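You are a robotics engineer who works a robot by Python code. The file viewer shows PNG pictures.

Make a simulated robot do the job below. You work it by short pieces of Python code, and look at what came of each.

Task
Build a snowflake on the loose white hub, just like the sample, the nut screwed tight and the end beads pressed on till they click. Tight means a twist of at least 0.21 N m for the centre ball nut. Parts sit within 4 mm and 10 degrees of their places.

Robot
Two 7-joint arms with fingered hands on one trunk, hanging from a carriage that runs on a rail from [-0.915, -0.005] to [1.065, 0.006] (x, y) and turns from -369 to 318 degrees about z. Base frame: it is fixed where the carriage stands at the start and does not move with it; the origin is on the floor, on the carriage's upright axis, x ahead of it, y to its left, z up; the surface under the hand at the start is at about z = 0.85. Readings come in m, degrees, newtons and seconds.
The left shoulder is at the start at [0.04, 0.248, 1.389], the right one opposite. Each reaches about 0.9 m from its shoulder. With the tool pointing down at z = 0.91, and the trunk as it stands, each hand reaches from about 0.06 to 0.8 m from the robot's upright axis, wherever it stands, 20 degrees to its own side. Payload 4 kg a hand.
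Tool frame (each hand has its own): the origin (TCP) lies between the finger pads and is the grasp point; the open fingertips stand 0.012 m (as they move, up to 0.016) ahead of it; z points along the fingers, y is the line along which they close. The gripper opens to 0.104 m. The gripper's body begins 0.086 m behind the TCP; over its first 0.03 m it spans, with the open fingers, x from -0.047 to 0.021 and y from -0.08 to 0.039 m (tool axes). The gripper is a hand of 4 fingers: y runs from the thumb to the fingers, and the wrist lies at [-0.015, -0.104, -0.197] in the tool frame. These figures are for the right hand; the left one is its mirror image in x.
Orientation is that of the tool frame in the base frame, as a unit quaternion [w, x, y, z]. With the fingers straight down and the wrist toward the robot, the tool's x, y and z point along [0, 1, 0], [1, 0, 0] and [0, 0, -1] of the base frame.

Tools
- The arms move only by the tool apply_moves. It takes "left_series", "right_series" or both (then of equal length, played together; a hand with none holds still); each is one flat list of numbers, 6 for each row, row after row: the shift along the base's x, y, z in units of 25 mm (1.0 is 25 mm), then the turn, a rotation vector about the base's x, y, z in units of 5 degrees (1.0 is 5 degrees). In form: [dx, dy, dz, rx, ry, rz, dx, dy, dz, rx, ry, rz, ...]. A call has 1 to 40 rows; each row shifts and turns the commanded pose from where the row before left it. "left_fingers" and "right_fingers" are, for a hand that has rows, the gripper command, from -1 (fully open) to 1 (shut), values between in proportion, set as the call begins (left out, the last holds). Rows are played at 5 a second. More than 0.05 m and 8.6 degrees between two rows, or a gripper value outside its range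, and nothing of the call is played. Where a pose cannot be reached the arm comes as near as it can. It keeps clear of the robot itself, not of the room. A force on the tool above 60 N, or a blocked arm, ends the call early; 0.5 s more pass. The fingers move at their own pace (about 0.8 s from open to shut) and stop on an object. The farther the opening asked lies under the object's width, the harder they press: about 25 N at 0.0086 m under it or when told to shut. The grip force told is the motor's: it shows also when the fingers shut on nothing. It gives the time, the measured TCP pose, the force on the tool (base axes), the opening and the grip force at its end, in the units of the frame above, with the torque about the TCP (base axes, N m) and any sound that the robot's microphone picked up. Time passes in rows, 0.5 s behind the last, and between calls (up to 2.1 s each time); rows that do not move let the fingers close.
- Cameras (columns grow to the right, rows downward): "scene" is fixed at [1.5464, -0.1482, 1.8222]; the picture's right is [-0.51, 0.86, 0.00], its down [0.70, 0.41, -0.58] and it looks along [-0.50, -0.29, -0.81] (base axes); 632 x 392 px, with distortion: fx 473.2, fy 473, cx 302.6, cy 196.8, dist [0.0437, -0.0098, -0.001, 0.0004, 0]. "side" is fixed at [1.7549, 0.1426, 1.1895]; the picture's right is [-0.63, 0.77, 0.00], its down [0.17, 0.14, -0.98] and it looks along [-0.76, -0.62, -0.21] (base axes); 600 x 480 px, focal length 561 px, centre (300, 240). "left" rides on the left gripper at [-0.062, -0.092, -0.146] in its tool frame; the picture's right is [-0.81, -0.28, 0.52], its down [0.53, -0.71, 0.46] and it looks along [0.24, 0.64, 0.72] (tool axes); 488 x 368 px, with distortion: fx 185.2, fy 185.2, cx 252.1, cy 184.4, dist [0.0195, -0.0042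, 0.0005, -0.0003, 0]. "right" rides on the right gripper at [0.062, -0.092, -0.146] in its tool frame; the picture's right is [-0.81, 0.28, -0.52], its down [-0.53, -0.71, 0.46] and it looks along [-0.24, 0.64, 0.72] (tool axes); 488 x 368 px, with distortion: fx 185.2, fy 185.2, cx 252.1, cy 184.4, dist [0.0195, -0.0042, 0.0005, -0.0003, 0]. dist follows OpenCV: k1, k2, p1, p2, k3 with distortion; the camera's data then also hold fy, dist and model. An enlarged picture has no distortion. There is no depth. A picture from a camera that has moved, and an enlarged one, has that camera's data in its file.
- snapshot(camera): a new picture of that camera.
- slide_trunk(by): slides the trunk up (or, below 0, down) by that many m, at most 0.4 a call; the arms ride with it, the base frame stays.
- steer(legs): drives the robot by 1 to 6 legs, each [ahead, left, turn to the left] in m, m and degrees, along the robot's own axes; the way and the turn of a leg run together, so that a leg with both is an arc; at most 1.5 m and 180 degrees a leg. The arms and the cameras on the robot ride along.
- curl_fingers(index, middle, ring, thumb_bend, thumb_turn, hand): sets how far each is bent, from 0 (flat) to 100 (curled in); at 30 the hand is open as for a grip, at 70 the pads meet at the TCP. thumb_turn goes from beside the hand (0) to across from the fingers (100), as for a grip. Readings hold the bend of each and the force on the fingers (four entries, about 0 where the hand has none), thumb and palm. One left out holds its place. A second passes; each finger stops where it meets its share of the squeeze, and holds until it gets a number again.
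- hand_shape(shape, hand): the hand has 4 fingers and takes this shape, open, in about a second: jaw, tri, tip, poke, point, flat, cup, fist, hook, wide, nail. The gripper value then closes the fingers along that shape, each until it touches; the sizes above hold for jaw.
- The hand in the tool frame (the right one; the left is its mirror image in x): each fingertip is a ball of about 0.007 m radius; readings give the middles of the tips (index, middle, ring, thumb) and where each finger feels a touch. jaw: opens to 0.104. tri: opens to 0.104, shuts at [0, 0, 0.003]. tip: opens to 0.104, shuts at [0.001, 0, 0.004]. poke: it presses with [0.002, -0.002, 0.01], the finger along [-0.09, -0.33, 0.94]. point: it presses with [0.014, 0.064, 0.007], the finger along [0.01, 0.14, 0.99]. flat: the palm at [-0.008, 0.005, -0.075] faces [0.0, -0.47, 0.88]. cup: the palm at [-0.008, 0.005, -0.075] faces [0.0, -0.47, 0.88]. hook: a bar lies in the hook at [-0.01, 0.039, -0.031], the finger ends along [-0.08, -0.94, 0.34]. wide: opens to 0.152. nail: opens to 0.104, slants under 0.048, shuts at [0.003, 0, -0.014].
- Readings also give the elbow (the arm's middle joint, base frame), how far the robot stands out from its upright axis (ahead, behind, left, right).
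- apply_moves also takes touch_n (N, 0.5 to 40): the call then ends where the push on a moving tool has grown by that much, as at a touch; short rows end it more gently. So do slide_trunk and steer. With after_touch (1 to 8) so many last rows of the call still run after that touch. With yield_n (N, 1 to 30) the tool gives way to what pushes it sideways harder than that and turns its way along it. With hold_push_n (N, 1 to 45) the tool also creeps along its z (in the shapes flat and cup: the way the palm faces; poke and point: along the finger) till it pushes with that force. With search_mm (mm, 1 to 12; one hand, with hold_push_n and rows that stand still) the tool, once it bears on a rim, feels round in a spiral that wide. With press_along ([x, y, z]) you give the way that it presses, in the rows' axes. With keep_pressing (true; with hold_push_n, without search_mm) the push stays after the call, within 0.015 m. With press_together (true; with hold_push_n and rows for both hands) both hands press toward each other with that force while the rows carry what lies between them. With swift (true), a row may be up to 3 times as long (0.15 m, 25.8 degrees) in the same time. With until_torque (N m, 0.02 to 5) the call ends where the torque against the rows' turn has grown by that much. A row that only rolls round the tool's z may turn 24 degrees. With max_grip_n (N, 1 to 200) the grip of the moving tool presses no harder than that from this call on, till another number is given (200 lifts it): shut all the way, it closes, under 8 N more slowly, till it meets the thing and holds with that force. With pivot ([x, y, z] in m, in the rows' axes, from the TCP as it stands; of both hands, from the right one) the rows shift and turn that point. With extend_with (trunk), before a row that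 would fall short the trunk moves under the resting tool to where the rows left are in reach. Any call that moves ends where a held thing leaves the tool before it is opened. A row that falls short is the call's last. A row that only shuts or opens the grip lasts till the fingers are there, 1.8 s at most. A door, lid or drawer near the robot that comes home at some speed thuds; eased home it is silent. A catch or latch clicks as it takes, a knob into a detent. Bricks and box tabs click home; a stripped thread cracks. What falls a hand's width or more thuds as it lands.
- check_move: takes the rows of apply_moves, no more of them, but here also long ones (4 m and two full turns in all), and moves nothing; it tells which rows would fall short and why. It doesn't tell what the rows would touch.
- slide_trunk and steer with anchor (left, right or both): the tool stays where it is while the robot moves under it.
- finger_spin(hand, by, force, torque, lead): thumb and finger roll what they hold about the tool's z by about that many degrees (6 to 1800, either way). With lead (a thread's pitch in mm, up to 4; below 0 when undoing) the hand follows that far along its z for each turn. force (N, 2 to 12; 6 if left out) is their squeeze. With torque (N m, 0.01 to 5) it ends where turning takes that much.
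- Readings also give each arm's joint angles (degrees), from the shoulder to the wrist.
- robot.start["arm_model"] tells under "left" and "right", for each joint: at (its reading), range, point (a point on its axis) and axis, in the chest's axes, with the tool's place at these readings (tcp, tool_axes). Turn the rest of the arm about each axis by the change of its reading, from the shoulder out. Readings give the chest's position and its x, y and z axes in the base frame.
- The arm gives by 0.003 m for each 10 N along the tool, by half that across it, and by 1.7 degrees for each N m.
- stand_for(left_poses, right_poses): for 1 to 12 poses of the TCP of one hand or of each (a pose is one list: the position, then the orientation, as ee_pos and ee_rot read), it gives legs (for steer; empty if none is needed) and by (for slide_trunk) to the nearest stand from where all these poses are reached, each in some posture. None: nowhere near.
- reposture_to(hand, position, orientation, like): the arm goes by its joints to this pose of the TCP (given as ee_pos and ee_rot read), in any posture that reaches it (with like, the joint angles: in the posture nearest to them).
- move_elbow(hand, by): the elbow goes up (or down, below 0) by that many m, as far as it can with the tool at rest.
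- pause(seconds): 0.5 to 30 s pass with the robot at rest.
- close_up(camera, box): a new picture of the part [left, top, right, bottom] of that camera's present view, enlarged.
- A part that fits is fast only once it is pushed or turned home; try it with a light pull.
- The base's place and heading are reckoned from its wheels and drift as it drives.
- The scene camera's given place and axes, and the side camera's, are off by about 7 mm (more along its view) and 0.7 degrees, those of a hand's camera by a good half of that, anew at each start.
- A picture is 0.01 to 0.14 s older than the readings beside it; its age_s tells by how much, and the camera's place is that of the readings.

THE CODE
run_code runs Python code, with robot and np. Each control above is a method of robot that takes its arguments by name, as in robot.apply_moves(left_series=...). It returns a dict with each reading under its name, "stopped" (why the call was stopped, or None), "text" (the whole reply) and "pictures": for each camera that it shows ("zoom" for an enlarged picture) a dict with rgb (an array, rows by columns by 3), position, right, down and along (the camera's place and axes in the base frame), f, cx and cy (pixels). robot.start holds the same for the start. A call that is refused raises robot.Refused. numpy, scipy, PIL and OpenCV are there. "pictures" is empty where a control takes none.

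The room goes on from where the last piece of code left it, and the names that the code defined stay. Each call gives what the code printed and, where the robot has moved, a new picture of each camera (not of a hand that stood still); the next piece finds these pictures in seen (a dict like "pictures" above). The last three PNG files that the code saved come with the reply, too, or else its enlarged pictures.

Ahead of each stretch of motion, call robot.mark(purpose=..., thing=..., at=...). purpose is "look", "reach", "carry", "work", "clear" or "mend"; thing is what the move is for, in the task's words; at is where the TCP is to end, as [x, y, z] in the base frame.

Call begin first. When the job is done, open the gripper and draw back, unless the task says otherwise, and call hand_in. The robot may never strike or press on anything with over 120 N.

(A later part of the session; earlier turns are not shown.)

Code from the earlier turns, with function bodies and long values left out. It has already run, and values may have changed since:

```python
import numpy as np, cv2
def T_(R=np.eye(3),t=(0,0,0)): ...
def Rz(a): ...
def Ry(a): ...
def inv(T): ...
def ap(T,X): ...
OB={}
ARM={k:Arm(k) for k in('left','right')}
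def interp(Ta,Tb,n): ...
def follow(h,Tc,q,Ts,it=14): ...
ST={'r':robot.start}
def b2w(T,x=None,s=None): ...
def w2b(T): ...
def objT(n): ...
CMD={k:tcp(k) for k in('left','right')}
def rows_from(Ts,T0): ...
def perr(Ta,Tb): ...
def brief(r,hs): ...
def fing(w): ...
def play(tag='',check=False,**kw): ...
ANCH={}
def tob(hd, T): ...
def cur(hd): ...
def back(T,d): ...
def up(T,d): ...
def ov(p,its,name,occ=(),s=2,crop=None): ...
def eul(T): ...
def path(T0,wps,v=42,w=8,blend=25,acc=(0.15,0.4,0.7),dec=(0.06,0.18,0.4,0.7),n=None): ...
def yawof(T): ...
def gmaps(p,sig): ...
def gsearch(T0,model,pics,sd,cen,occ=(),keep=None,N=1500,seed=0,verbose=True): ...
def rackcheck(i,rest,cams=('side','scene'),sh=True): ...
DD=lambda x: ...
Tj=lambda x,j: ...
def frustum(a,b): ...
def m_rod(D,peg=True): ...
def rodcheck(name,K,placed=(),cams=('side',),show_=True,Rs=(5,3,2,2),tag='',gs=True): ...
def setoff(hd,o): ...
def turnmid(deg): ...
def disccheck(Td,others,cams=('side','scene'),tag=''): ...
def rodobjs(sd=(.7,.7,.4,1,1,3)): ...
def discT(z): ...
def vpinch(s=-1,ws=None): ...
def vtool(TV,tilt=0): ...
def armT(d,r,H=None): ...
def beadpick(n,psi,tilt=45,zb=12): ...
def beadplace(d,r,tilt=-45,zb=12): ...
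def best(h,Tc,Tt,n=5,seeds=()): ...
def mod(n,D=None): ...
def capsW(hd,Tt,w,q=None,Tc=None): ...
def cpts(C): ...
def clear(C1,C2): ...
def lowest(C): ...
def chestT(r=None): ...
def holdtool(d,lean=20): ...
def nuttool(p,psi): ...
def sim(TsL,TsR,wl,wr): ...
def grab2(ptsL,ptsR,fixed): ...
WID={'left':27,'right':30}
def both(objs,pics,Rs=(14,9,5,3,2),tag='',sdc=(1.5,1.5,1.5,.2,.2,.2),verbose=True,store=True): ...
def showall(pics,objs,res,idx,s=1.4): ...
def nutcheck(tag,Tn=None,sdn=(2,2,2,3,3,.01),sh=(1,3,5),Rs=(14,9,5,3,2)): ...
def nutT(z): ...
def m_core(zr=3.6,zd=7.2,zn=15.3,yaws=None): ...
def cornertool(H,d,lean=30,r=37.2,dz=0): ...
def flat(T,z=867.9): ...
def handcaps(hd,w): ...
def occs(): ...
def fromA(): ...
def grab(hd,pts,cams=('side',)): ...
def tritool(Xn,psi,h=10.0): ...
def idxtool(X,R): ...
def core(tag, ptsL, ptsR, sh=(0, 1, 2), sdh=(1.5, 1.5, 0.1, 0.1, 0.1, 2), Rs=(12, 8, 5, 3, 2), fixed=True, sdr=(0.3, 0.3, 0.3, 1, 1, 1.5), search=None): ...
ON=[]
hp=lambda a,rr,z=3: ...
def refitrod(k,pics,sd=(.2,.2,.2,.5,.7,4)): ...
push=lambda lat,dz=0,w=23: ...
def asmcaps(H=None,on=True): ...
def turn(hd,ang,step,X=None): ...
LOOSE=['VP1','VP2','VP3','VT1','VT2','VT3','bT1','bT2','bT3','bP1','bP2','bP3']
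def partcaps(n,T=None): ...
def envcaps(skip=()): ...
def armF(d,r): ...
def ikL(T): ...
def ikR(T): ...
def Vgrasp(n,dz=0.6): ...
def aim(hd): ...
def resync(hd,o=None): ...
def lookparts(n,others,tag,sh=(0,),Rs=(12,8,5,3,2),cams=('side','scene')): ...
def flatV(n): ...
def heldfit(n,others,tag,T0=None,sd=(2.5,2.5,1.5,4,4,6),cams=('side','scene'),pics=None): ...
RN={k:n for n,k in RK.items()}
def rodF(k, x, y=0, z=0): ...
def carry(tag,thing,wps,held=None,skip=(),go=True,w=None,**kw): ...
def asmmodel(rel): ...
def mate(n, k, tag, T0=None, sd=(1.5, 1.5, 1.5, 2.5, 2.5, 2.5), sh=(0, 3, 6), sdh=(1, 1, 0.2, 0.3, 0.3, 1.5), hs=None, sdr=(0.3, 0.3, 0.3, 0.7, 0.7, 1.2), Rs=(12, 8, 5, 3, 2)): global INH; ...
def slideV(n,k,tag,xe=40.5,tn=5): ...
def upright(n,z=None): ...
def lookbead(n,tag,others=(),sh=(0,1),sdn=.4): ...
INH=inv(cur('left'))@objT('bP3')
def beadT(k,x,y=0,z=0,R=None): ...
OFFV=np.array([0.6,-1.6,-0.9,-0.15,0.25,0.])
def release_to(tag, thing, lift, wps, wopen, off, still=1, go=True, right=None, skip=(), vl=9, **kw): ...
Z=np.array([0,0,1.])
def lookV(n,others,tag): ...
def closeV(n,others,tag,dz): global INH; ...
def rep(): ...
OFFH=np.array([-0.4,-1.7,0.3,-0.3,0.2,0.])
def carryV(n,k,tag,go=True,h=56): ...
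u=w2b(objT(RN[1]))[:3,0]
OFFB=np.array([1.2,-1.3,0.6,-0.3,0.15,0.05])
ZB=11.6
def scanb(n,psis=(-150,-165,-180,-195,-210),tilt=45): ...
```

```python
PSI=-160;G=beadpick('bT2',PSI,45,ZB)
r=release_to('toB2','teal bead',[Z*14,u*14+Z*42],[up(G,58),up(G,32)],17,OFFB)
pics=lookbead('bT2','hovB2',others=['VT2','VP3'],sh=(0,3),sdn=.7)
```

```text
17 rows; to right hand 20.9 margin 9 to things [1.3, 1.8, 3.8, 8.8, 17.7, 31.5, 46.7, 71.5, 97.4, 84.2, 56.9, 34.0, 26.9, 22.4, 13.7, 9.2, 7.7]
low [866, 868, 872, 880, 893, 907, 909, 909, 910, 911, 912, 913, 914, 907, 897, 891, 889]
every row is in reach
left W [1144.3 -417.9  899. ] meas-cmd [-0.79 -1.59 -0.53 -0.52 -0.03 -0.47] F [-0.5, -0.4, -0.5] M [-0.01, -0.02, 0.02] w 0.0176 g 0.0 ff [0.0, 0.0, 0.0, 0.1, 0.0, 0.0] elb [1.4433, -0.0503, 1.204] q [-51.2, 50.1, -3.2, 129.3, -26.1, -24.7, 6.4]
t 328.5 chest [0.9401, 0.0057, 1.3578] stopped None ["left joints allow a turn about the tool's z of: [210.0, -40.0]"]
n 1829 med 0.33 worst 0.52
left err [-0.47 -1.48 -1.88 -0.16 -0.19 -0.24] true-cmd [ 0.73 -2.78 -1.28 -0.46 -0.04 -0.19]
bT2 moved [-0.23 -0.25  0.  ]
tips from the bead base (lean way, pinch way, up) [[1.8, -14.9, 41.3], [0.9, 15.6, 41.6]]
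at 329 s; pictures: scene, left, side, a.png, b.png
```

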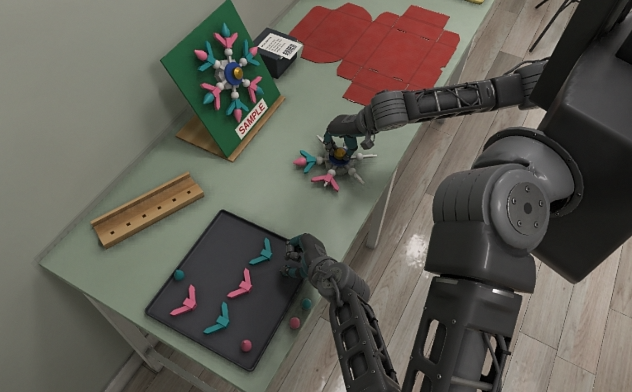

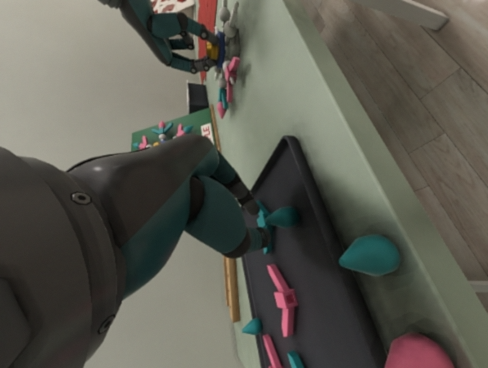

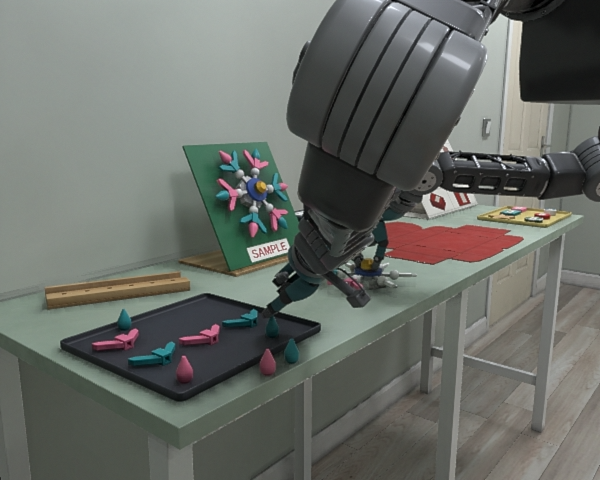

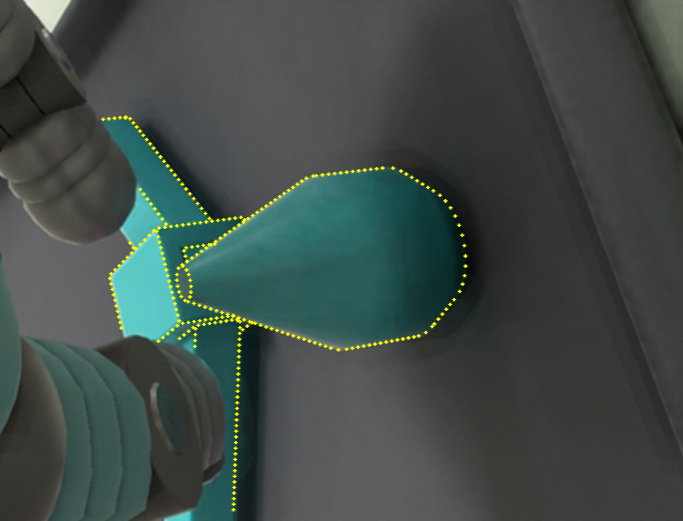

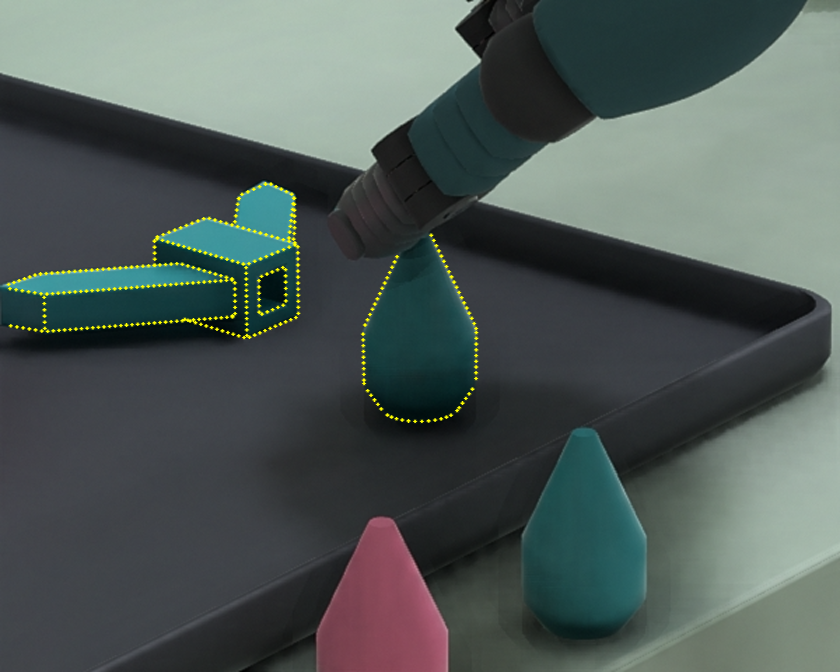

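```python
PBD=np.array([0.2,-0.3,3.6])
def downB(n,tag,others=(),sh=(0,)):
    G=beadpick(n,PSI,45,ZB);TsL=path(CMD['left'],[tob('left',G)],v=11)
    robot.mark(purpose='reach',thing=('teal' if n[1]=='T' else 'pink')+' bead',at=(TsL[-1][:3,3]/1000).round(4).tolist())
    r=play(tag,left=TsL,left_fingers=fing(31));WID['left']=31;print(r['left_fingertips'],r.get('left_touch'))
    return lookbead(n,tag,others,sh=sh,sdn=.2)
pics=downB('bT2','downB2',['VT2','VP3'],sh=(0,3))
```

```text
left W [1143.8 -415.8  869.8] meas-cmd [-0.6  -0.69  0.42 -0.37 -0.1  -0.12] F [-0.2, -0.9, -0.2] M [0.04, 0.0, 0.01] w 0.0307 g 0.1 ff [0.0, 0.0, 0.1, 0.0, 0.1, 0.0] elb [1.4296, -0.0388, 1.1845] q [-47.9, 46.0, -6.5, 124.2, -28.6, -22.1, 5.8]
t 330.4 chest [0.9401, 0.0057, 1.3578] stopped None ["left joints allow a turn about the tool's z of: [210.0, -40.0]"]
[[0.0006, 0.0215, 0.0042], [0.007, -0.0039, -0.0475], [0.0248, -0.007, -0.0549], [-0.0005, -0.0233, 0.0028]] None
n 1376 med 0.3 worst 0.44
left err [-0.25  1.59  0.49  0.19  0.06  0.06] true-cmd [ 0.48 -1.19 -0.79 -0.27  0.02 -0.13]
bT2 moved [0.12 0.1  0.  ]
tips from the bead base (lean way, pinch way, up) [[-0.8, -21.6, 11.9], [-2.6, 23.2, 12.2]]
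at 330 s; pictures: scene, left, side, a.png, b.png
```

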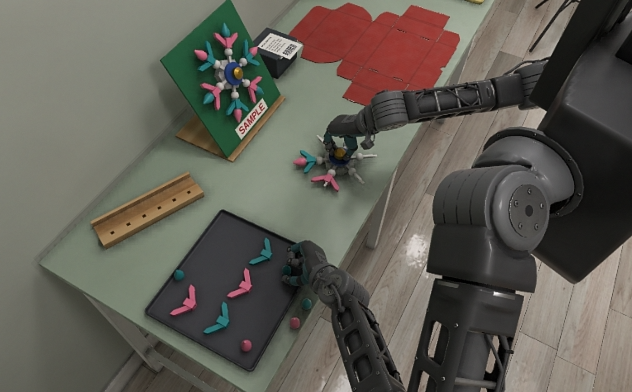

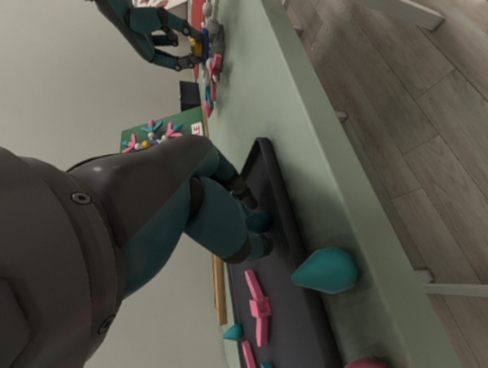

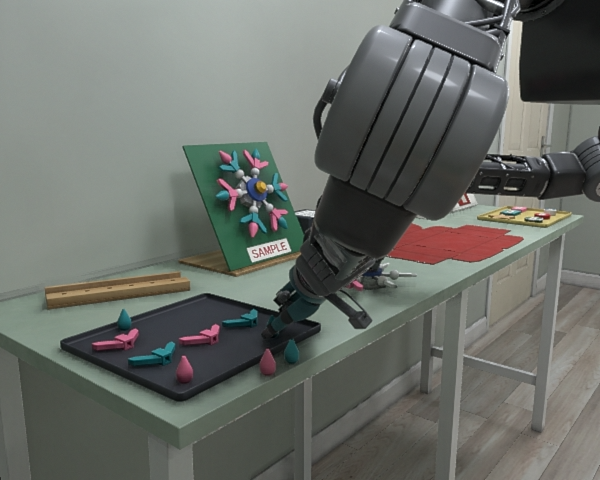

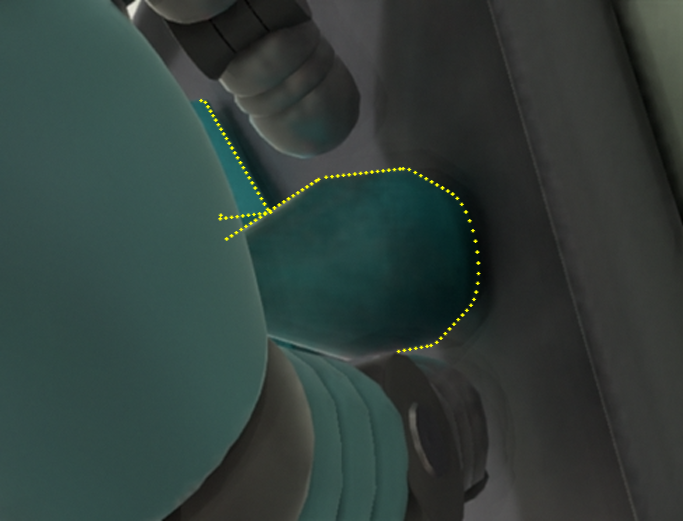

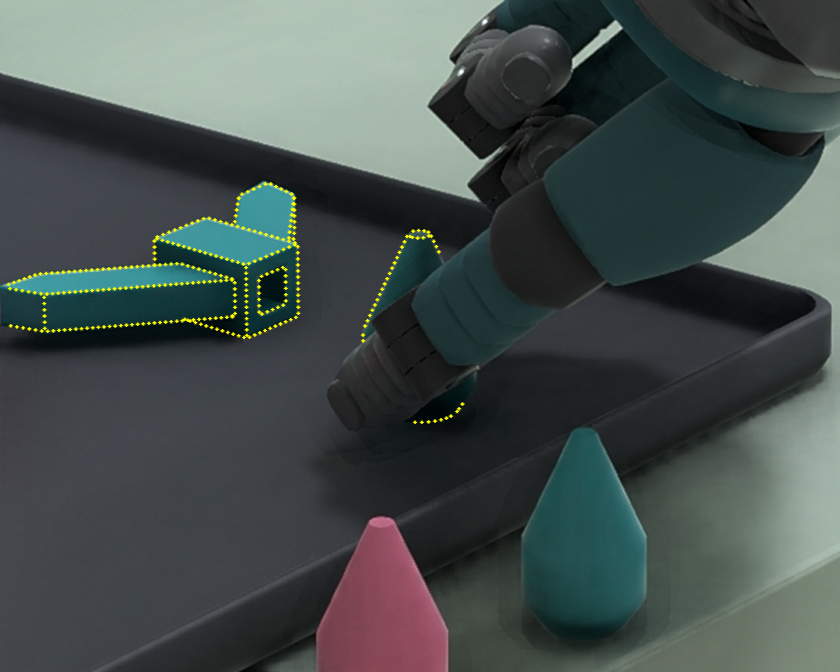

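```python
def closeB(n,tag,trim=None,others=()):
    global INH
    T1=CMD['left']
    if trim is not None:
        T1=T_(t=Rz(PSI+90)@np.array(trim,float))@T1;play('trim'+tag,left=[T1])
    r=play(tag,left=[T1]*3,left_fingers=1.0,max_grip_n=16);WID['left']=20;print(r['left_fingertips'],r.get('left_touch'))
    pics=heldfit(n,list(others),tag,sd=(1.5,1.5,.7,4,4,.01))
    INH=inv(cur('left'))@objT(n);print('pinch point in tool',ap(INH,(0,0,12)).round(2),'axis',INH[:3,2].round(3))
    ov(pics[0],[(objT(n),mod(n))],'a.png',occs(),1.3);ov(pics[-2],[(objT(n),mod(n))],'b.png',occs(),1.2);return pics
pics=closeB('bT2','closeB2',(1.7,0.2,0),['VT2','VP3'])
pics=core('c3',[],[hp(0,85),hp(60,85),hp(120,70),hp(180,60)],sh=None,search=(1,1,.1,.1,.1,2),Rs=(14,9,5,3,2));rep()
ov(pics[-1],[(objT(n),mod(n)) for n in ON],'c.png',occs(),1.3)
```

```text
left W [1144.7 -417.7  868.9] meas-cmd [-0.56 -1.07 -0.48 -0.21  0.05 -0.26] F [-0.7, 0.9, 0.4] M [-0.03, -0.01, 0.02] w 0.0307 g 0.0 ff [0.0, 0.0, 0.1, 0.0, 0.0, 0.1] elb [1.4281, -0.0445, 1.1866] q [-47.6, 46.3, -6.5, 124.1, -28.3, -22.0, 5.9]
t 330.8 chest [0.9401, 0.0056, 1.3578] stopped None ["left joints allow a turn about the tool's z of: [210.0, -40.0]"]
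left W [1144.5 -417.3  869. ] meas-cmd [-0.76 -0.67 -0.38 -0.39  0.05 -0.18] F [0.2, -0.7, 2.0] M [-0.02, 0.01, -0.04] w 0.0172 g 16.1 ff [14.5, 0.0, 0.0, 0.1, 14.3, 0.1] elb [1.4281, -0.0445, 1.1866] q [-47.7, 46.3, -6.4, 124.1, -28.3, -22.0, 5.9]
t 332.7 chest [0.9401, 0.0056, 1.3578] stopped None ["left joints allow a turn about the tool's z of: [210.0, -40.0]"]
[[-0.0024, 0.0158, 0.0041], [0.0078, -0.0035, -0.0557], [0.0248, -0.0066, -0.0636], [-0.0004, -0.0149, 0.0017]] [[-0.003, 0.0113, 0.0025], None, None, [-0.0011, -0.0096, 0.0015]]
search [-2.27  0.54 -0.86  1.2  -2.09  0.  ] score 1.67
n 1309 med 0.29 worst 0.37
left err [ 0.   -0.35  0.87  0.    0.03  0.03] true-cmd [ 0.48 -1.54  0.09 -0.27  0.05 -0.09]
bT2 [1144.78 -419.13  854.29   -0.03   -2.32    1.66] moved [-1.7   1.04  0.15  1.66 -2.32  0.01]
pinch point in tool [-1.72  1.78  2.85] axis [ 0.713  0.048 -0.699]
search [0.01 0.4  0.01 0.01 0.04 0.18] score 1.61
n 2220 med 0.33 worst 0.41
right err [ 0.09 -0.02 -0.34  0.06 -0.08 -0.01] true-cmd [ 1.02 -3.35  3.18 -0.51  0.1  -0.13]
hub [ 801.97 -468.09  867.76  -52.49    0.11    0.14] nut [-0.07  0.11 15.22] tips {0: [0.8, 0.3], 1: [0.0, 0.1], 2: [-0.3, 0.0], 3: [0.4, 0.3], 4: [0.4, 0.5], 5: [-1.0, 1.0]}
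  VT3 arm 0 r,side,up [62.9  0.3 -0.2] yaw,up [2.3 0.4] roll -0.5
  bP3 arm 0 r,side,up [88.9  1.   0.4] yaw,up [0.4 0.3] tip [122.9   1.3   0.6]
  VP2 arm 1 r,side,up [63.2  0.5 -0.1] yaw,up [-1.8  0. ] roll -0.5
at 333 s; pictures: scene, left, side, a.png, b.png, c.png
```

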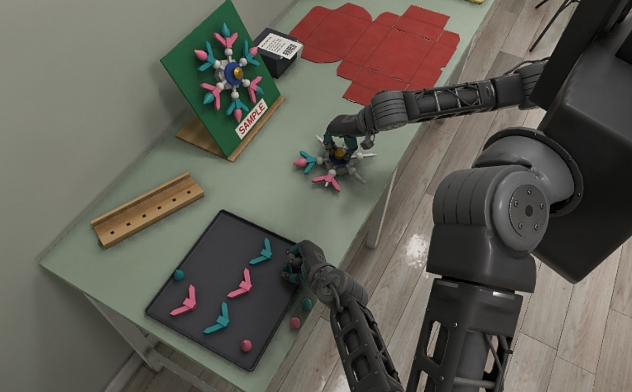

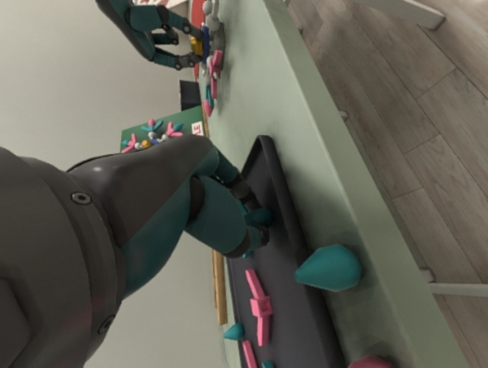

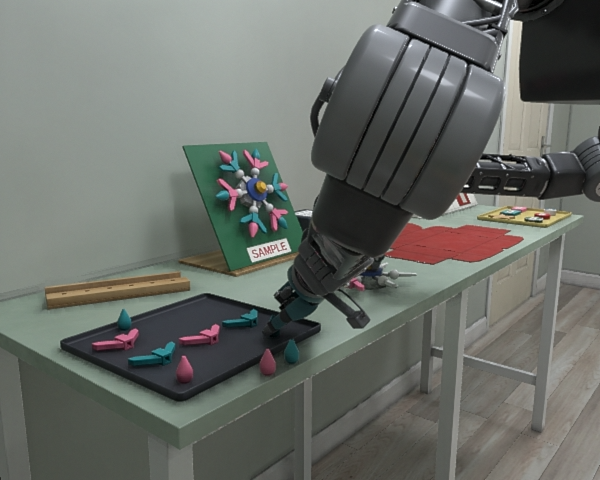

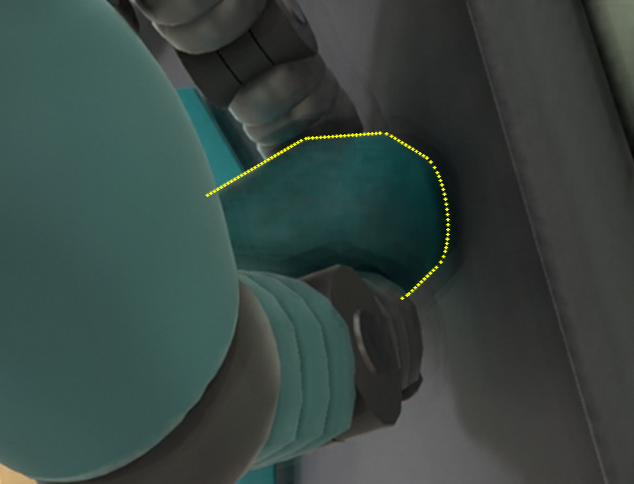

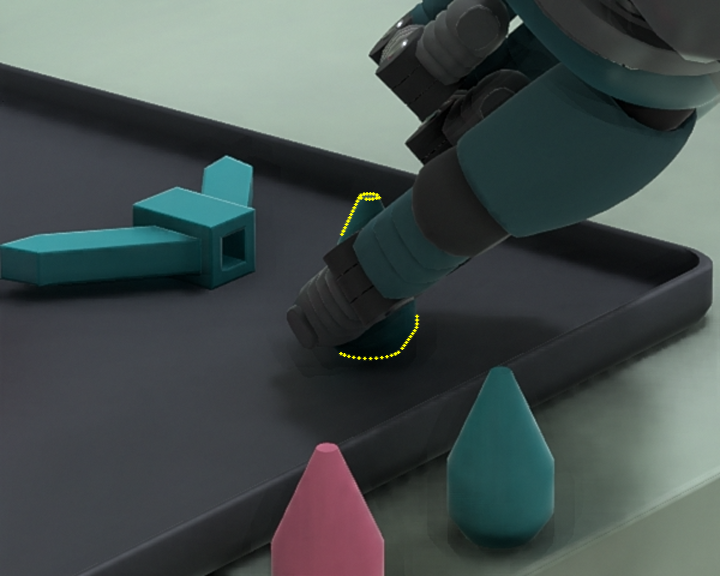

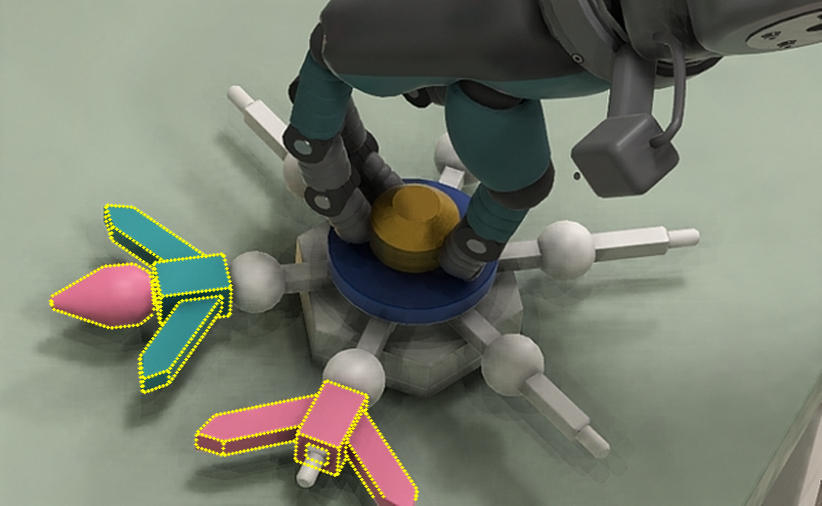

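```python
def carryB(n,k,tag,go=True,h=52,off=None):
    A0=ANCH['left'];setoff('left',OFFH if off is None else off);T0=cur('left')
    wps=[up(T0,h),beadT(k,114,0,36),beadT(k,98,0,1),beadT(k,83.5)]
    r=carry(tag,('teal' if n[1]=='T' else 'pink')+' bead',wps,held=n,skip=[n],go=go)
    if isinstance(r,list): ANCH['left']=A0
    else: LOOSE.remove(n);print(r['left_fingertips'],r.get('left_touch'))
    return r
OFF1=np.array([-0.2,-0.9,-0.6,-0.4,0,-0.1])
r=carryB('bT2',1,'carryB2',off=OFF1)
pics=mate('bT2',1,'preB2',sd=(1.5,1.5,1.5,3,3,.01),sh=(0,3,7))
```

```text
21 rows; to right hand 58.4 margin 10 to things [33.5, 41.1, 56.9, 57.3, 58.4, 61.8, 67.3, 73.2, 80.8, 86.5, 92.4, 94.6, 94.1, 86.5, 74.1, 62.0, 49.4, 25.8, 13.2, 6.1, 3.6]
z [875, 891, 918, 920, 919, 918, 917, 916, 916, 915, 914, 913, 912, 911, 910, 910, 908, 887, 874, 873, 872]
every row is in reach
left W [ 921.2 -449.6  871.3] meas-cmd [-1.04 -0.17 -1.64 -0.31 -0.28  0.11] F [-0.2, 0.2, 0.1] M [0.02, 0.01, 0.01] w 0.0168 g 15.9 ff [13.9, 0.0, 0.0, 0.1, 13.8, 0.0] elb [1.2541, -0.0293, 1.0563] q [-24.0, 12.3, -14.2, 112.6, -0.2, -31.4, 64.5]
t 337.4 chest [0.9393, 0.0044, 1.3599] stopped None ["left joints allow a turn about the tool's z of: [310.0, -30.0]"]
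[[-0.0024, 0.0158, 0.0041], [0.0082, -0.0014, -0.0582], [0.026, -0.0041, -0.0663], [-0.0026, -0.0149, 0.0034]] [[-0.0039, 0.0106, 0.004], None, None, [-0.0034, -0.0101, 0.0025]]
search [-0.04  1.9  -1.02 -0.36  4.31 -0.  ] score 2.18
n 5302 med 0.36 worst 0.73
left err [-0.17 -0.14 -0.12  0.02 -0.05 -0.01] true-cmd [-1.45 -0.89 -1.89 -0.14 -0.22  0.06]
right err [-0.03  0.01  0.04  0.01 -0.07  0.05] true-cmd [ 0.94 -3.26  3.34 -0.49  0.07 -0.07]
bT2 on rod 1 xyz [81.15  0.87  1.28] yaw,up [ 5.31 -0.89]
hub [ 802.1  -468.05  867.77  -52.97    0.21    0.16] rod in hub [-0.14  0.06  0.27 -0.11  0.27 -0.34] pinch in tool [-3.83  1.    1.97]
at 337 s; pictures: scene, left, side, a.png, b.png, c.png
```

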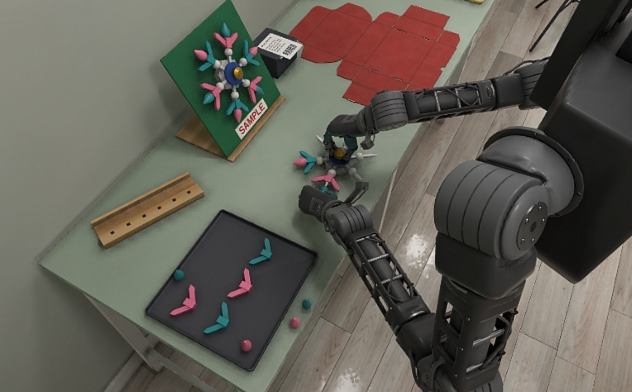

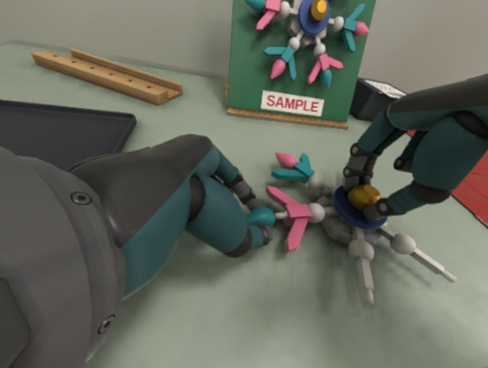

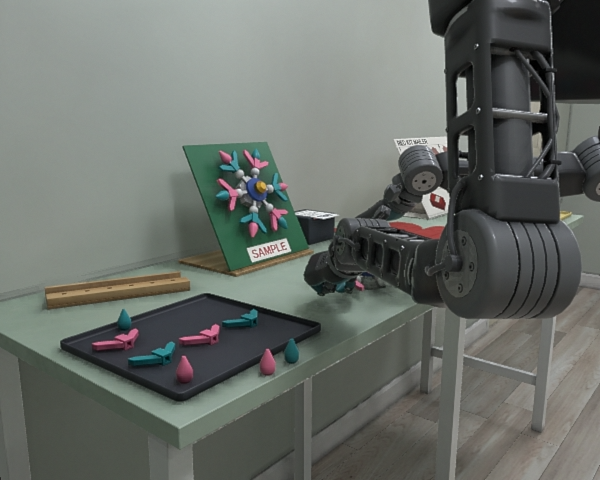

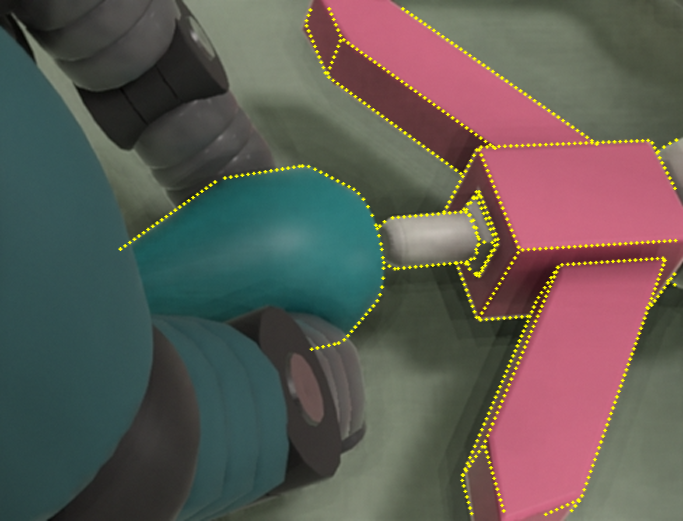

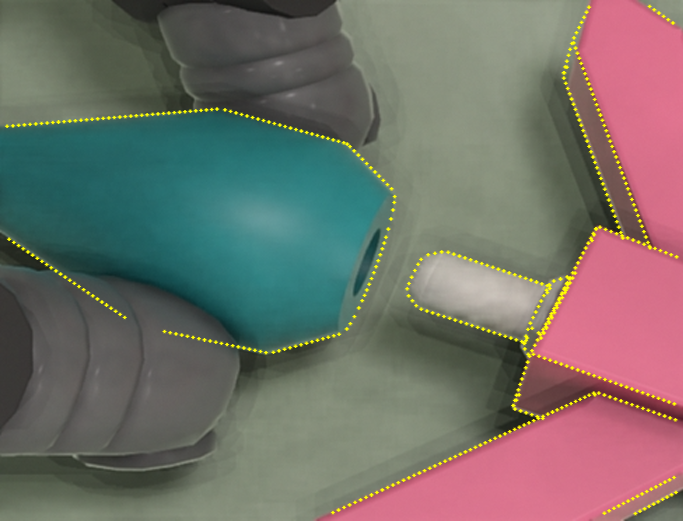

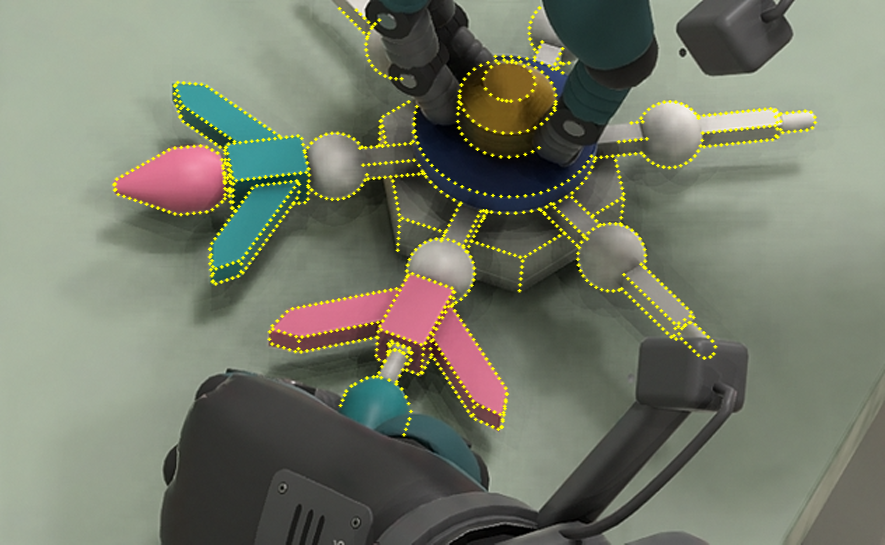

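```python
def pressB(n,k,tag,xe=62.6,xp=69.2,tn=6):
    Rk=cur('left')[:3,:3];x0=(inv(objT(RN[k]))@objT(n))[0,3];B=lambda x:tob('left',beadT(k,x,R=Rk))
    TsL=interp(CMD['left'],B(min(max(x0-1.2,79.3),80.5)),2)+[B(x) for x in(78.6,77.3,75.5,73,70.5,68,66,64,xe,xe,64.5,67,xp,xp,xp)]
    robot.mark(purpose='work',thing=('teal' if n[1]=='T' else 'pink')+' bead',at=(TsL[-1][:3,3]/1000).round(4).tolist())
    o=perr(cur('left'),b2w(CMD['left']));u=objT(RN[k])[:3,0]
    r=play(tag,left=TsL,touch_n=tn);brief(r,('right',));F=np.array(r.get('left_mean force',r['left_force']));print('along rod',(F@u).round(2),F,r['left_fingertips'])
    if r['stopped']:
        resync('left',o);T0=None
    else:
        setoff('left',np.r_[o[:3]-u*1.3,o[3:]]);T0=rodF(k,67.2)@T_(Ry(90))
    return r,T0
r,T0=pressB('bT2',1,'pressB2')
pics=mate('bT2',1,'pressB2',T0=T0,sd=(1.5,1.5,2,3,3,.01),Rs=(16,10,6,3,2),sh=(0,3,7))
```

```text
left W [ 909.8 -452.7  870.6] meas-cmd [-1.09  0.51 -1.37 -0.45 -0.63  0.15] F [-2.9, -0.6, -0.5] M [0.0, -0.01, -0.02] w 0.0162 g 15.8 ff [13.6, 0.1, 0.1, 0.0, 13.8, 0.1] elb [1.268, -0.0614, 1.0542] q [-19.9, 16.8, -17.3, 111.1, 5.1, -32.7, 62.0]
t 341.0 chest [0.9392, 0.0044, 1.3598] stopped None ["left joints allow a turn about the tool's z of: [310.0, -50.0]", 'heard: snap']
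right W [ 802.6 -466.8  894. ] meas-cmd [ 1.3  -1.82  3.07 -0.39 -0.03  0.04] F [1.5, 0.5, 6.1] M [0.0, -0.04, 0.02] w 0.0214 g 25.8 ff [13.0, 13.5, 0.1, 0.0, 27.4, 0.0] elb [0.5629, -0.0925, 1.0956] q [31.2, 18.7, -65.6, 96.9, 6.3, -71.2, 55.2]
t 341.0 chest [0.9392, 0.0044, 1.3598] stopped None ["left joints allow a turn about the tool's z of: [310.0, -50.0]", 'heard: snap']
along rod -1.66 [-1.7   0.22 -0.39] [[-0.0024, 0.0158, 0.0041], [0.0082, -0.0014, -0.0582], [0.026, -0.0041, -0.0663], [-0.0044, -0.0148, 0.0027]]
search [-0.06 -0.05 -0.43 -0.05 -0.7  -0.  ] score 2.33
n 5120 med 0.35 worst 0.65
left err [-0.06 -0.05  0.01  0.   -0.05  0.01] true-cmd [-2.23 -0.9  -1.38 -0.15 -0.48  0.05]
right err [ 0.   -0.06 -0.12 -0.03 -0.02  0.  ] true-cmd [ 1.68 -3.09  3.29 -0.5  -0.03  0.01]
bT2 on rod 1 xyz [66.34 -0.14 -0.07] yaw,up [0.5 0.2]
hub [ 803.08 -467.81  867.82  -53.18    0.19    0.16] rod in hub [-0.15 -0.03  0.14  0.16 -0.14 -0.39] pinch in tool [-4.62  1.14  2.72]
at 341 s; pictures: scene, left, side, a.png, b.png, c.png
```

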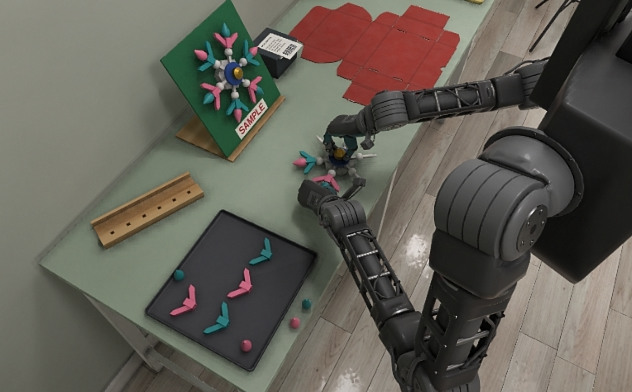

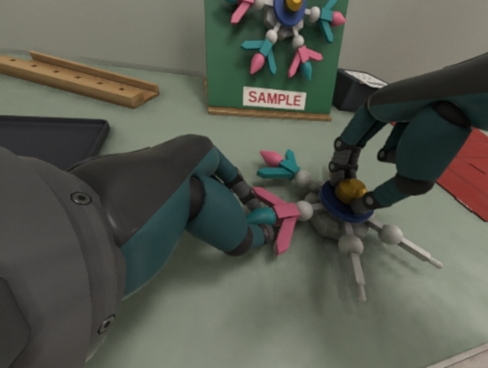

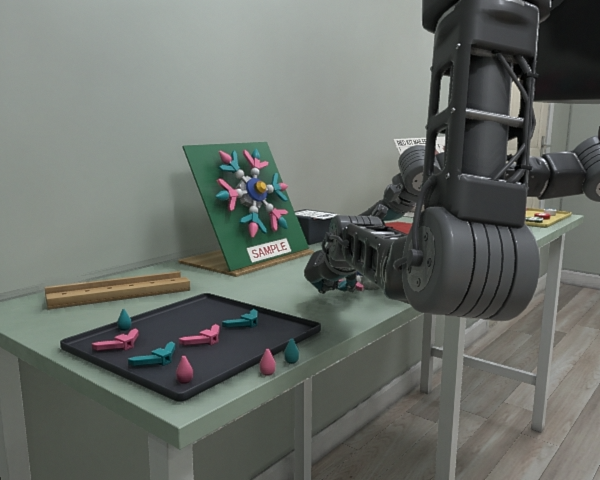

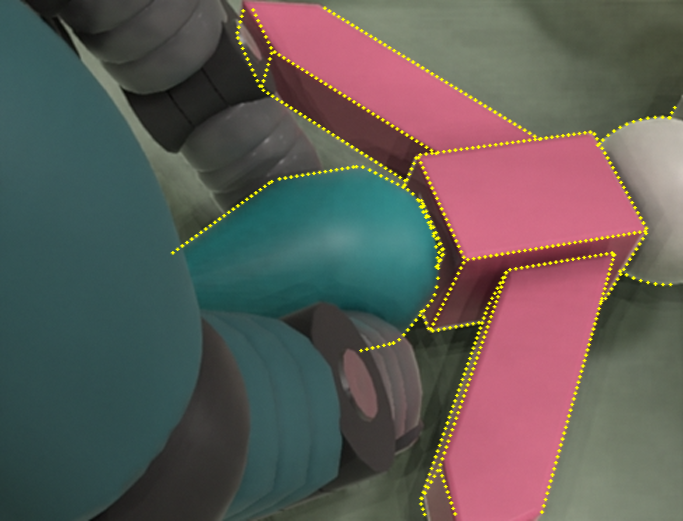

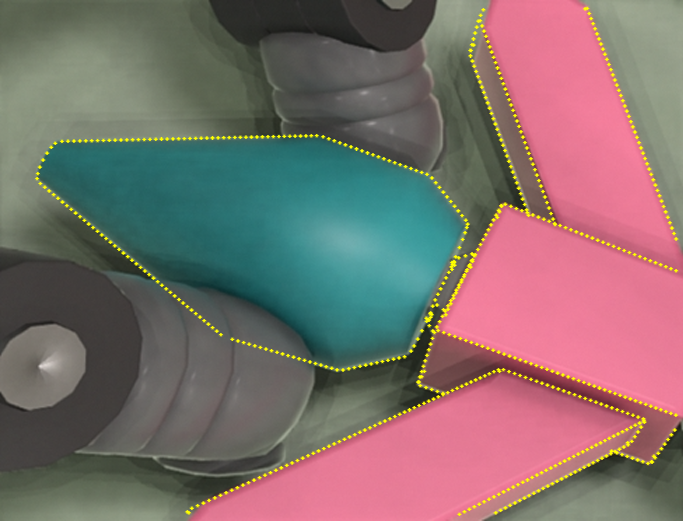

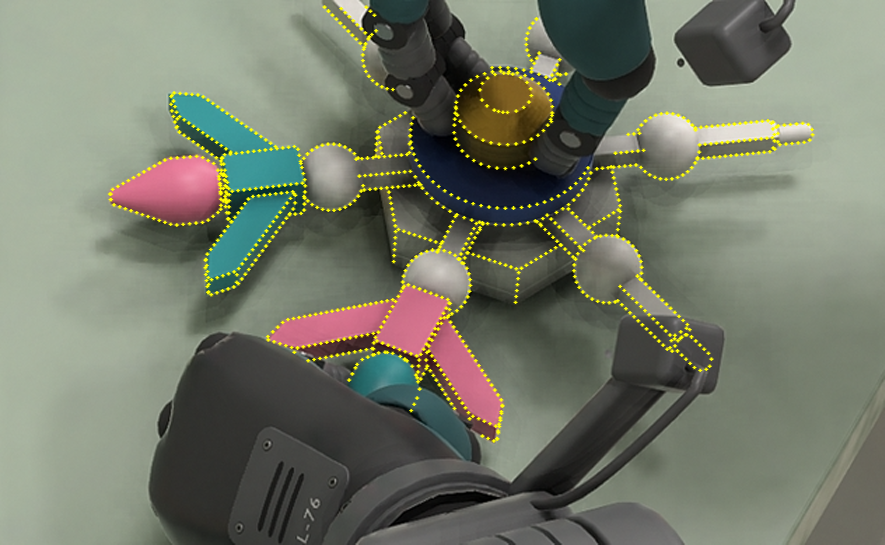

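```python
ON.append('bT2')
OFFR=np.array([0.3,-2.3,0.9,-0.45,0.1,-0.1])
def unwind(ang=120,wait=3):
    Xn=np.r_[objT('nut')[:2,3],867.9+15.15];psi=yawof(cur('right'))-90;C0=CMD['right'];AR=ANCH['right'];setoff('right',OFFR)
    T1=tob('right',tritool(Xn,psi,11.5));a=path(C0,[T1],n=3)+[T1]*(wait-2);n=int(np.ceil(ang/8.2))+3
    sp=np.ones(n);sp[:2]=(.25,.65);sp[-3:]=(.7,.35,.1);s=np.cumsum(sp)/sp.sum()
    return a+[tob('right',tritool(Xn,psi+ang*f,11.5-1.0*f)) for f in s],AR
u=w2b(objT(RN[1]))[:3,0];G=Vgrasp('VT2',0.1);TsR,AR=unwind(120,5)
print(len(TsR),perr(TsR[2],CMD['right']).round(1));WID['right']=42
oR=follow('right',chestT(),ST['r']['right_joint angles'],TsR);print([int(o[2]) for o in oR],np.round(oR[-1][0]),[clear(capsW('right',b2w(T),42),asmcaps())[0].item() for T in TsR[2::3]])
_=release_to('toV3','teal V piece',[u*9+Z*9,u*28+Z*48],[up(back(G,20),36),back(G,20),G],25,OFFV,go=False,right=TsR)
```

```text
24 [ 2.1  0.4  6.3 -0.2 -0.4  0.1]
[41, 42, 42, 42, 42, 42, 42, 44, 45, 46, 47, 49, 50, 50, 49, 47, 46, 43, 41, 38, 36, 34, 33, 32] [ 54.  10. -73.  57.  93. -80. -94.] [2.6, 2.6, 2.5, 2.3, 2.2, 2.1, 2.1, 2.1]
29 rows; to right hand 53.2 margin 21 to things [1.5, 1.5, 2.1, 4.9, 13.7, 33.7, 42.8, 47.5, 52.5, 57.7, 63.2, 68.9, 75.0, 81.4, 73.4, 66.3, 59.6, 52.7, 47.3, 43.4, 41.4, 41.0, 42.1, 44.6, 30.5, 13.5, 6.9, 5.4, 5.2]
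low [860, 861, 864, 869, 882, 903, 908, 907, 906, 906, 906, 905, 905, 905, 905, 905, 905, 906, 906, 907, 907, 908, 909, 910, 893, 873, 862, 856, 854]
every row is in reach
at 341 s; pictures: scene, side
```

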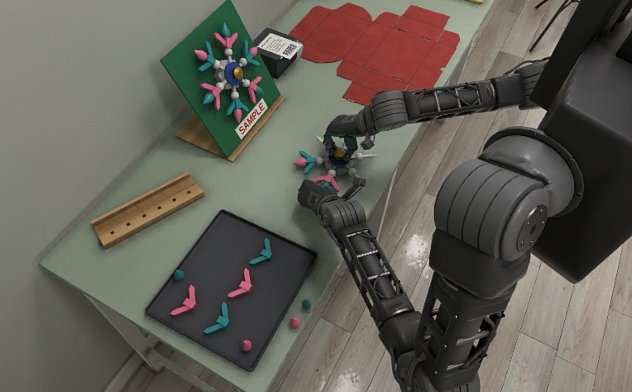

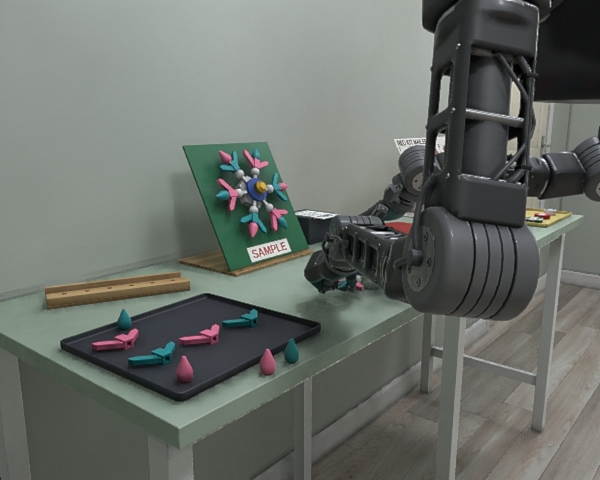

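```python
ANCH['right']=AR
def unwind(ang=120,wait=3):
    Xn=np.r_[objT('nut')[:2,3],867.9+15.15];psi=yawof(cur('right'))-90;C0=CMD['right'];setoff('right',OFFR)
    T1=tob('right',tritool(Xn,psi,13.5));a=path(C0,[T1],n=wait);n=int(np.ceil(ang/8.2))+3
    sp=np.ones(n);sp[:2]=(.25,.65);sp[-3:]=(.7,.35,.1);s=np.cumsum(sp)/sp.sum()
    return a+[tob('right',tritool(Xn,psi+ang*f,13.5-3*max(0,(i-n+5)/4))) for i,f in enumerate(s)]
TsR=unwind(120,5)
r=release_to('toV3','teal V piece',[u*9+Z*9,u*28+Z*48],[up(back(G,20),36),back(G,20),G],25,OFFV,right=TsR,right_fingers=fing(42));print(r['left_fingertips'],r.get('left_touch'),r['right_fingertips'],r.get('right_touch'))
pics=lookV('VT2',['VP3','VT1','VP1'],'downV3')
pics=core('c4',[],[hp(0,0,15),hp(120,70),hp(180,70),hp(240,60)],sh=None,search=(1.5,1.5,.1,.1,.1,2),Rs=(20,14,9,5,3,2));rep()
print('nut in right',ap(inv(cur('right'))@OB['nut'],(0,0,10)).round(2))
ov(pics[-1],[(objT(n),mod(n)) for n in ON+['nut','disc']],'c.png',occs(),1.3)
```

```text
29 rows; to right hand 53.0 margin 21 to things [1.5, 1.5, 2.1, 4.9, 13.7, 33.7, 42.8, 47.5, 52.5, 57.7, 63.2, 68.9, 75.0, 81.4, 73.4, 66.3, 59.6, 52.7, 47.3, 43.4, 41.4, 41.0, 42.1, 44.6, 30.5, 13.5, 6.9, 5.4, 5.2]
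low [860, 861, 864, 869, 882, 903, 908, 907, 906, 906, 906, 905, 905, 905, 905, 905, 905, 906, 906, 907, 907, 908, 909, 910, 893, 873, 862, 856, 854]
every row is in reach
left W [1111.6 -493.6  867.4] meas-cmd [-0.61 -1.24  0.41 -0.34  0.37 -0.06] F [0.2, 0.9, 3.2] M [-0.05, 0.0, 0.02] w 0.0234 g 0.1 ff [1.4, 0.0, 0.0, 0.1, 2.7, 0.1] elb [1.3306, -0.3231, 1.1797] q [36.5, 48.4, -56.3, 74.3, 95.0, -89.3, -102.9]
right W [ 802.2 -464.4  897.3] meas-cmd [ 0.36  0.91  1.09  0.05 -0.45 -0.51] F [0.4, 0.1, -0.2] M [-0.02, 0.03, 0.02] w 0.0436 g 0.0 ff [0.0, 0.0, 0.0, 0.1, 0.0, 0.0] elb [0.5789, -0.203, 1.1823] q [55.5, 10.3, -75.0, 56.9, 95.8, -78.6, -94.6]
t 347.5 chest [0.9395, 0.0045, 1.3602] stopped None ["left joints allow a turn about the tool's z of: [90.0, -200.0]", "right joints allow a turn about the tool's z of: [210.0, -80.0]"]
[[0.0005, 0.0187, 0.0043], [0.0094, -0.0047, -0.0479], [0.0253, -0.0071, -0.0553], [0.0001, -0.0195, 0.0031]] [[0.0045, 0.0198, 0.0117], None, None, [0.0063, -0.0222, 0.0111]] [[0.008, 0.0277, 0.0036], [-0.0089, 0.028, 0.0037], [-0.0251, -0.0069, -0.0552], [-0.0001, -0.029, 0.003]] None
n 2412 med 0.46 worst 0.82
left err [-0.7  -0.55 -0.47 -0.03  0.13 -0.22] true-cmd [-0.1  -2.15 -1.37 -0.17  0.38 -0.22]
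VT2 [1135.08 -469.29  861.68  -87.41   -0.14    0.06] moved [ 0.14  0.08  0.05 -0.01  0.06  0.1 ]
tips (along wing, across, up) [[1.3, -18.4, -0.3], [1.3, 19.8, 0.9]]
search [-0.63  0.28 -0.02  0.    0.03 -0.52] score 2.25
n 3925 med 0.44 worst 0.71
right err [ 1.25  1.04  0.62  0.31 -0.4  -0.39] true-cmd [ 1.55 -1.26  1.52 -0.14 -0.3  -0.49]
hub [ 802.85 -467.28  867.76  -53.61    0.16    0.05] nut [-0.05  0.13 15.35] tips {0: [0.7, 0.5], 1: [0.4, 0.4], 2: [-0.3, 0.4], 3: [0.3, 0.5], 4: [0.3, 0.6], 5: [-0.7, 1.1]}
  VT3 arm 0 r,side,up [62.9  0.5 -0. ] yaw,up [2.3 0.9] roll -0.2
  bP3 arm 0 r,side,up [89.   1.2  0.8] yaw,up [0.2 0.1] tip [123.    1.3   0.8]
  VP2 arm 1 r,side,up [63.2  0.4 -0.2] yaw,up [-1.6  0.3] roll -0.6
  bT2 arm 1 r,side,up [89.3 -0.   0.2] yaw,up [0.4 0.4] tip [123.3   0.2   0.4]
nut in right [-0.39 -0.66  4.45]
at 348 s; pictures: scene, right, left, side, a.png, b.png, c.png
```

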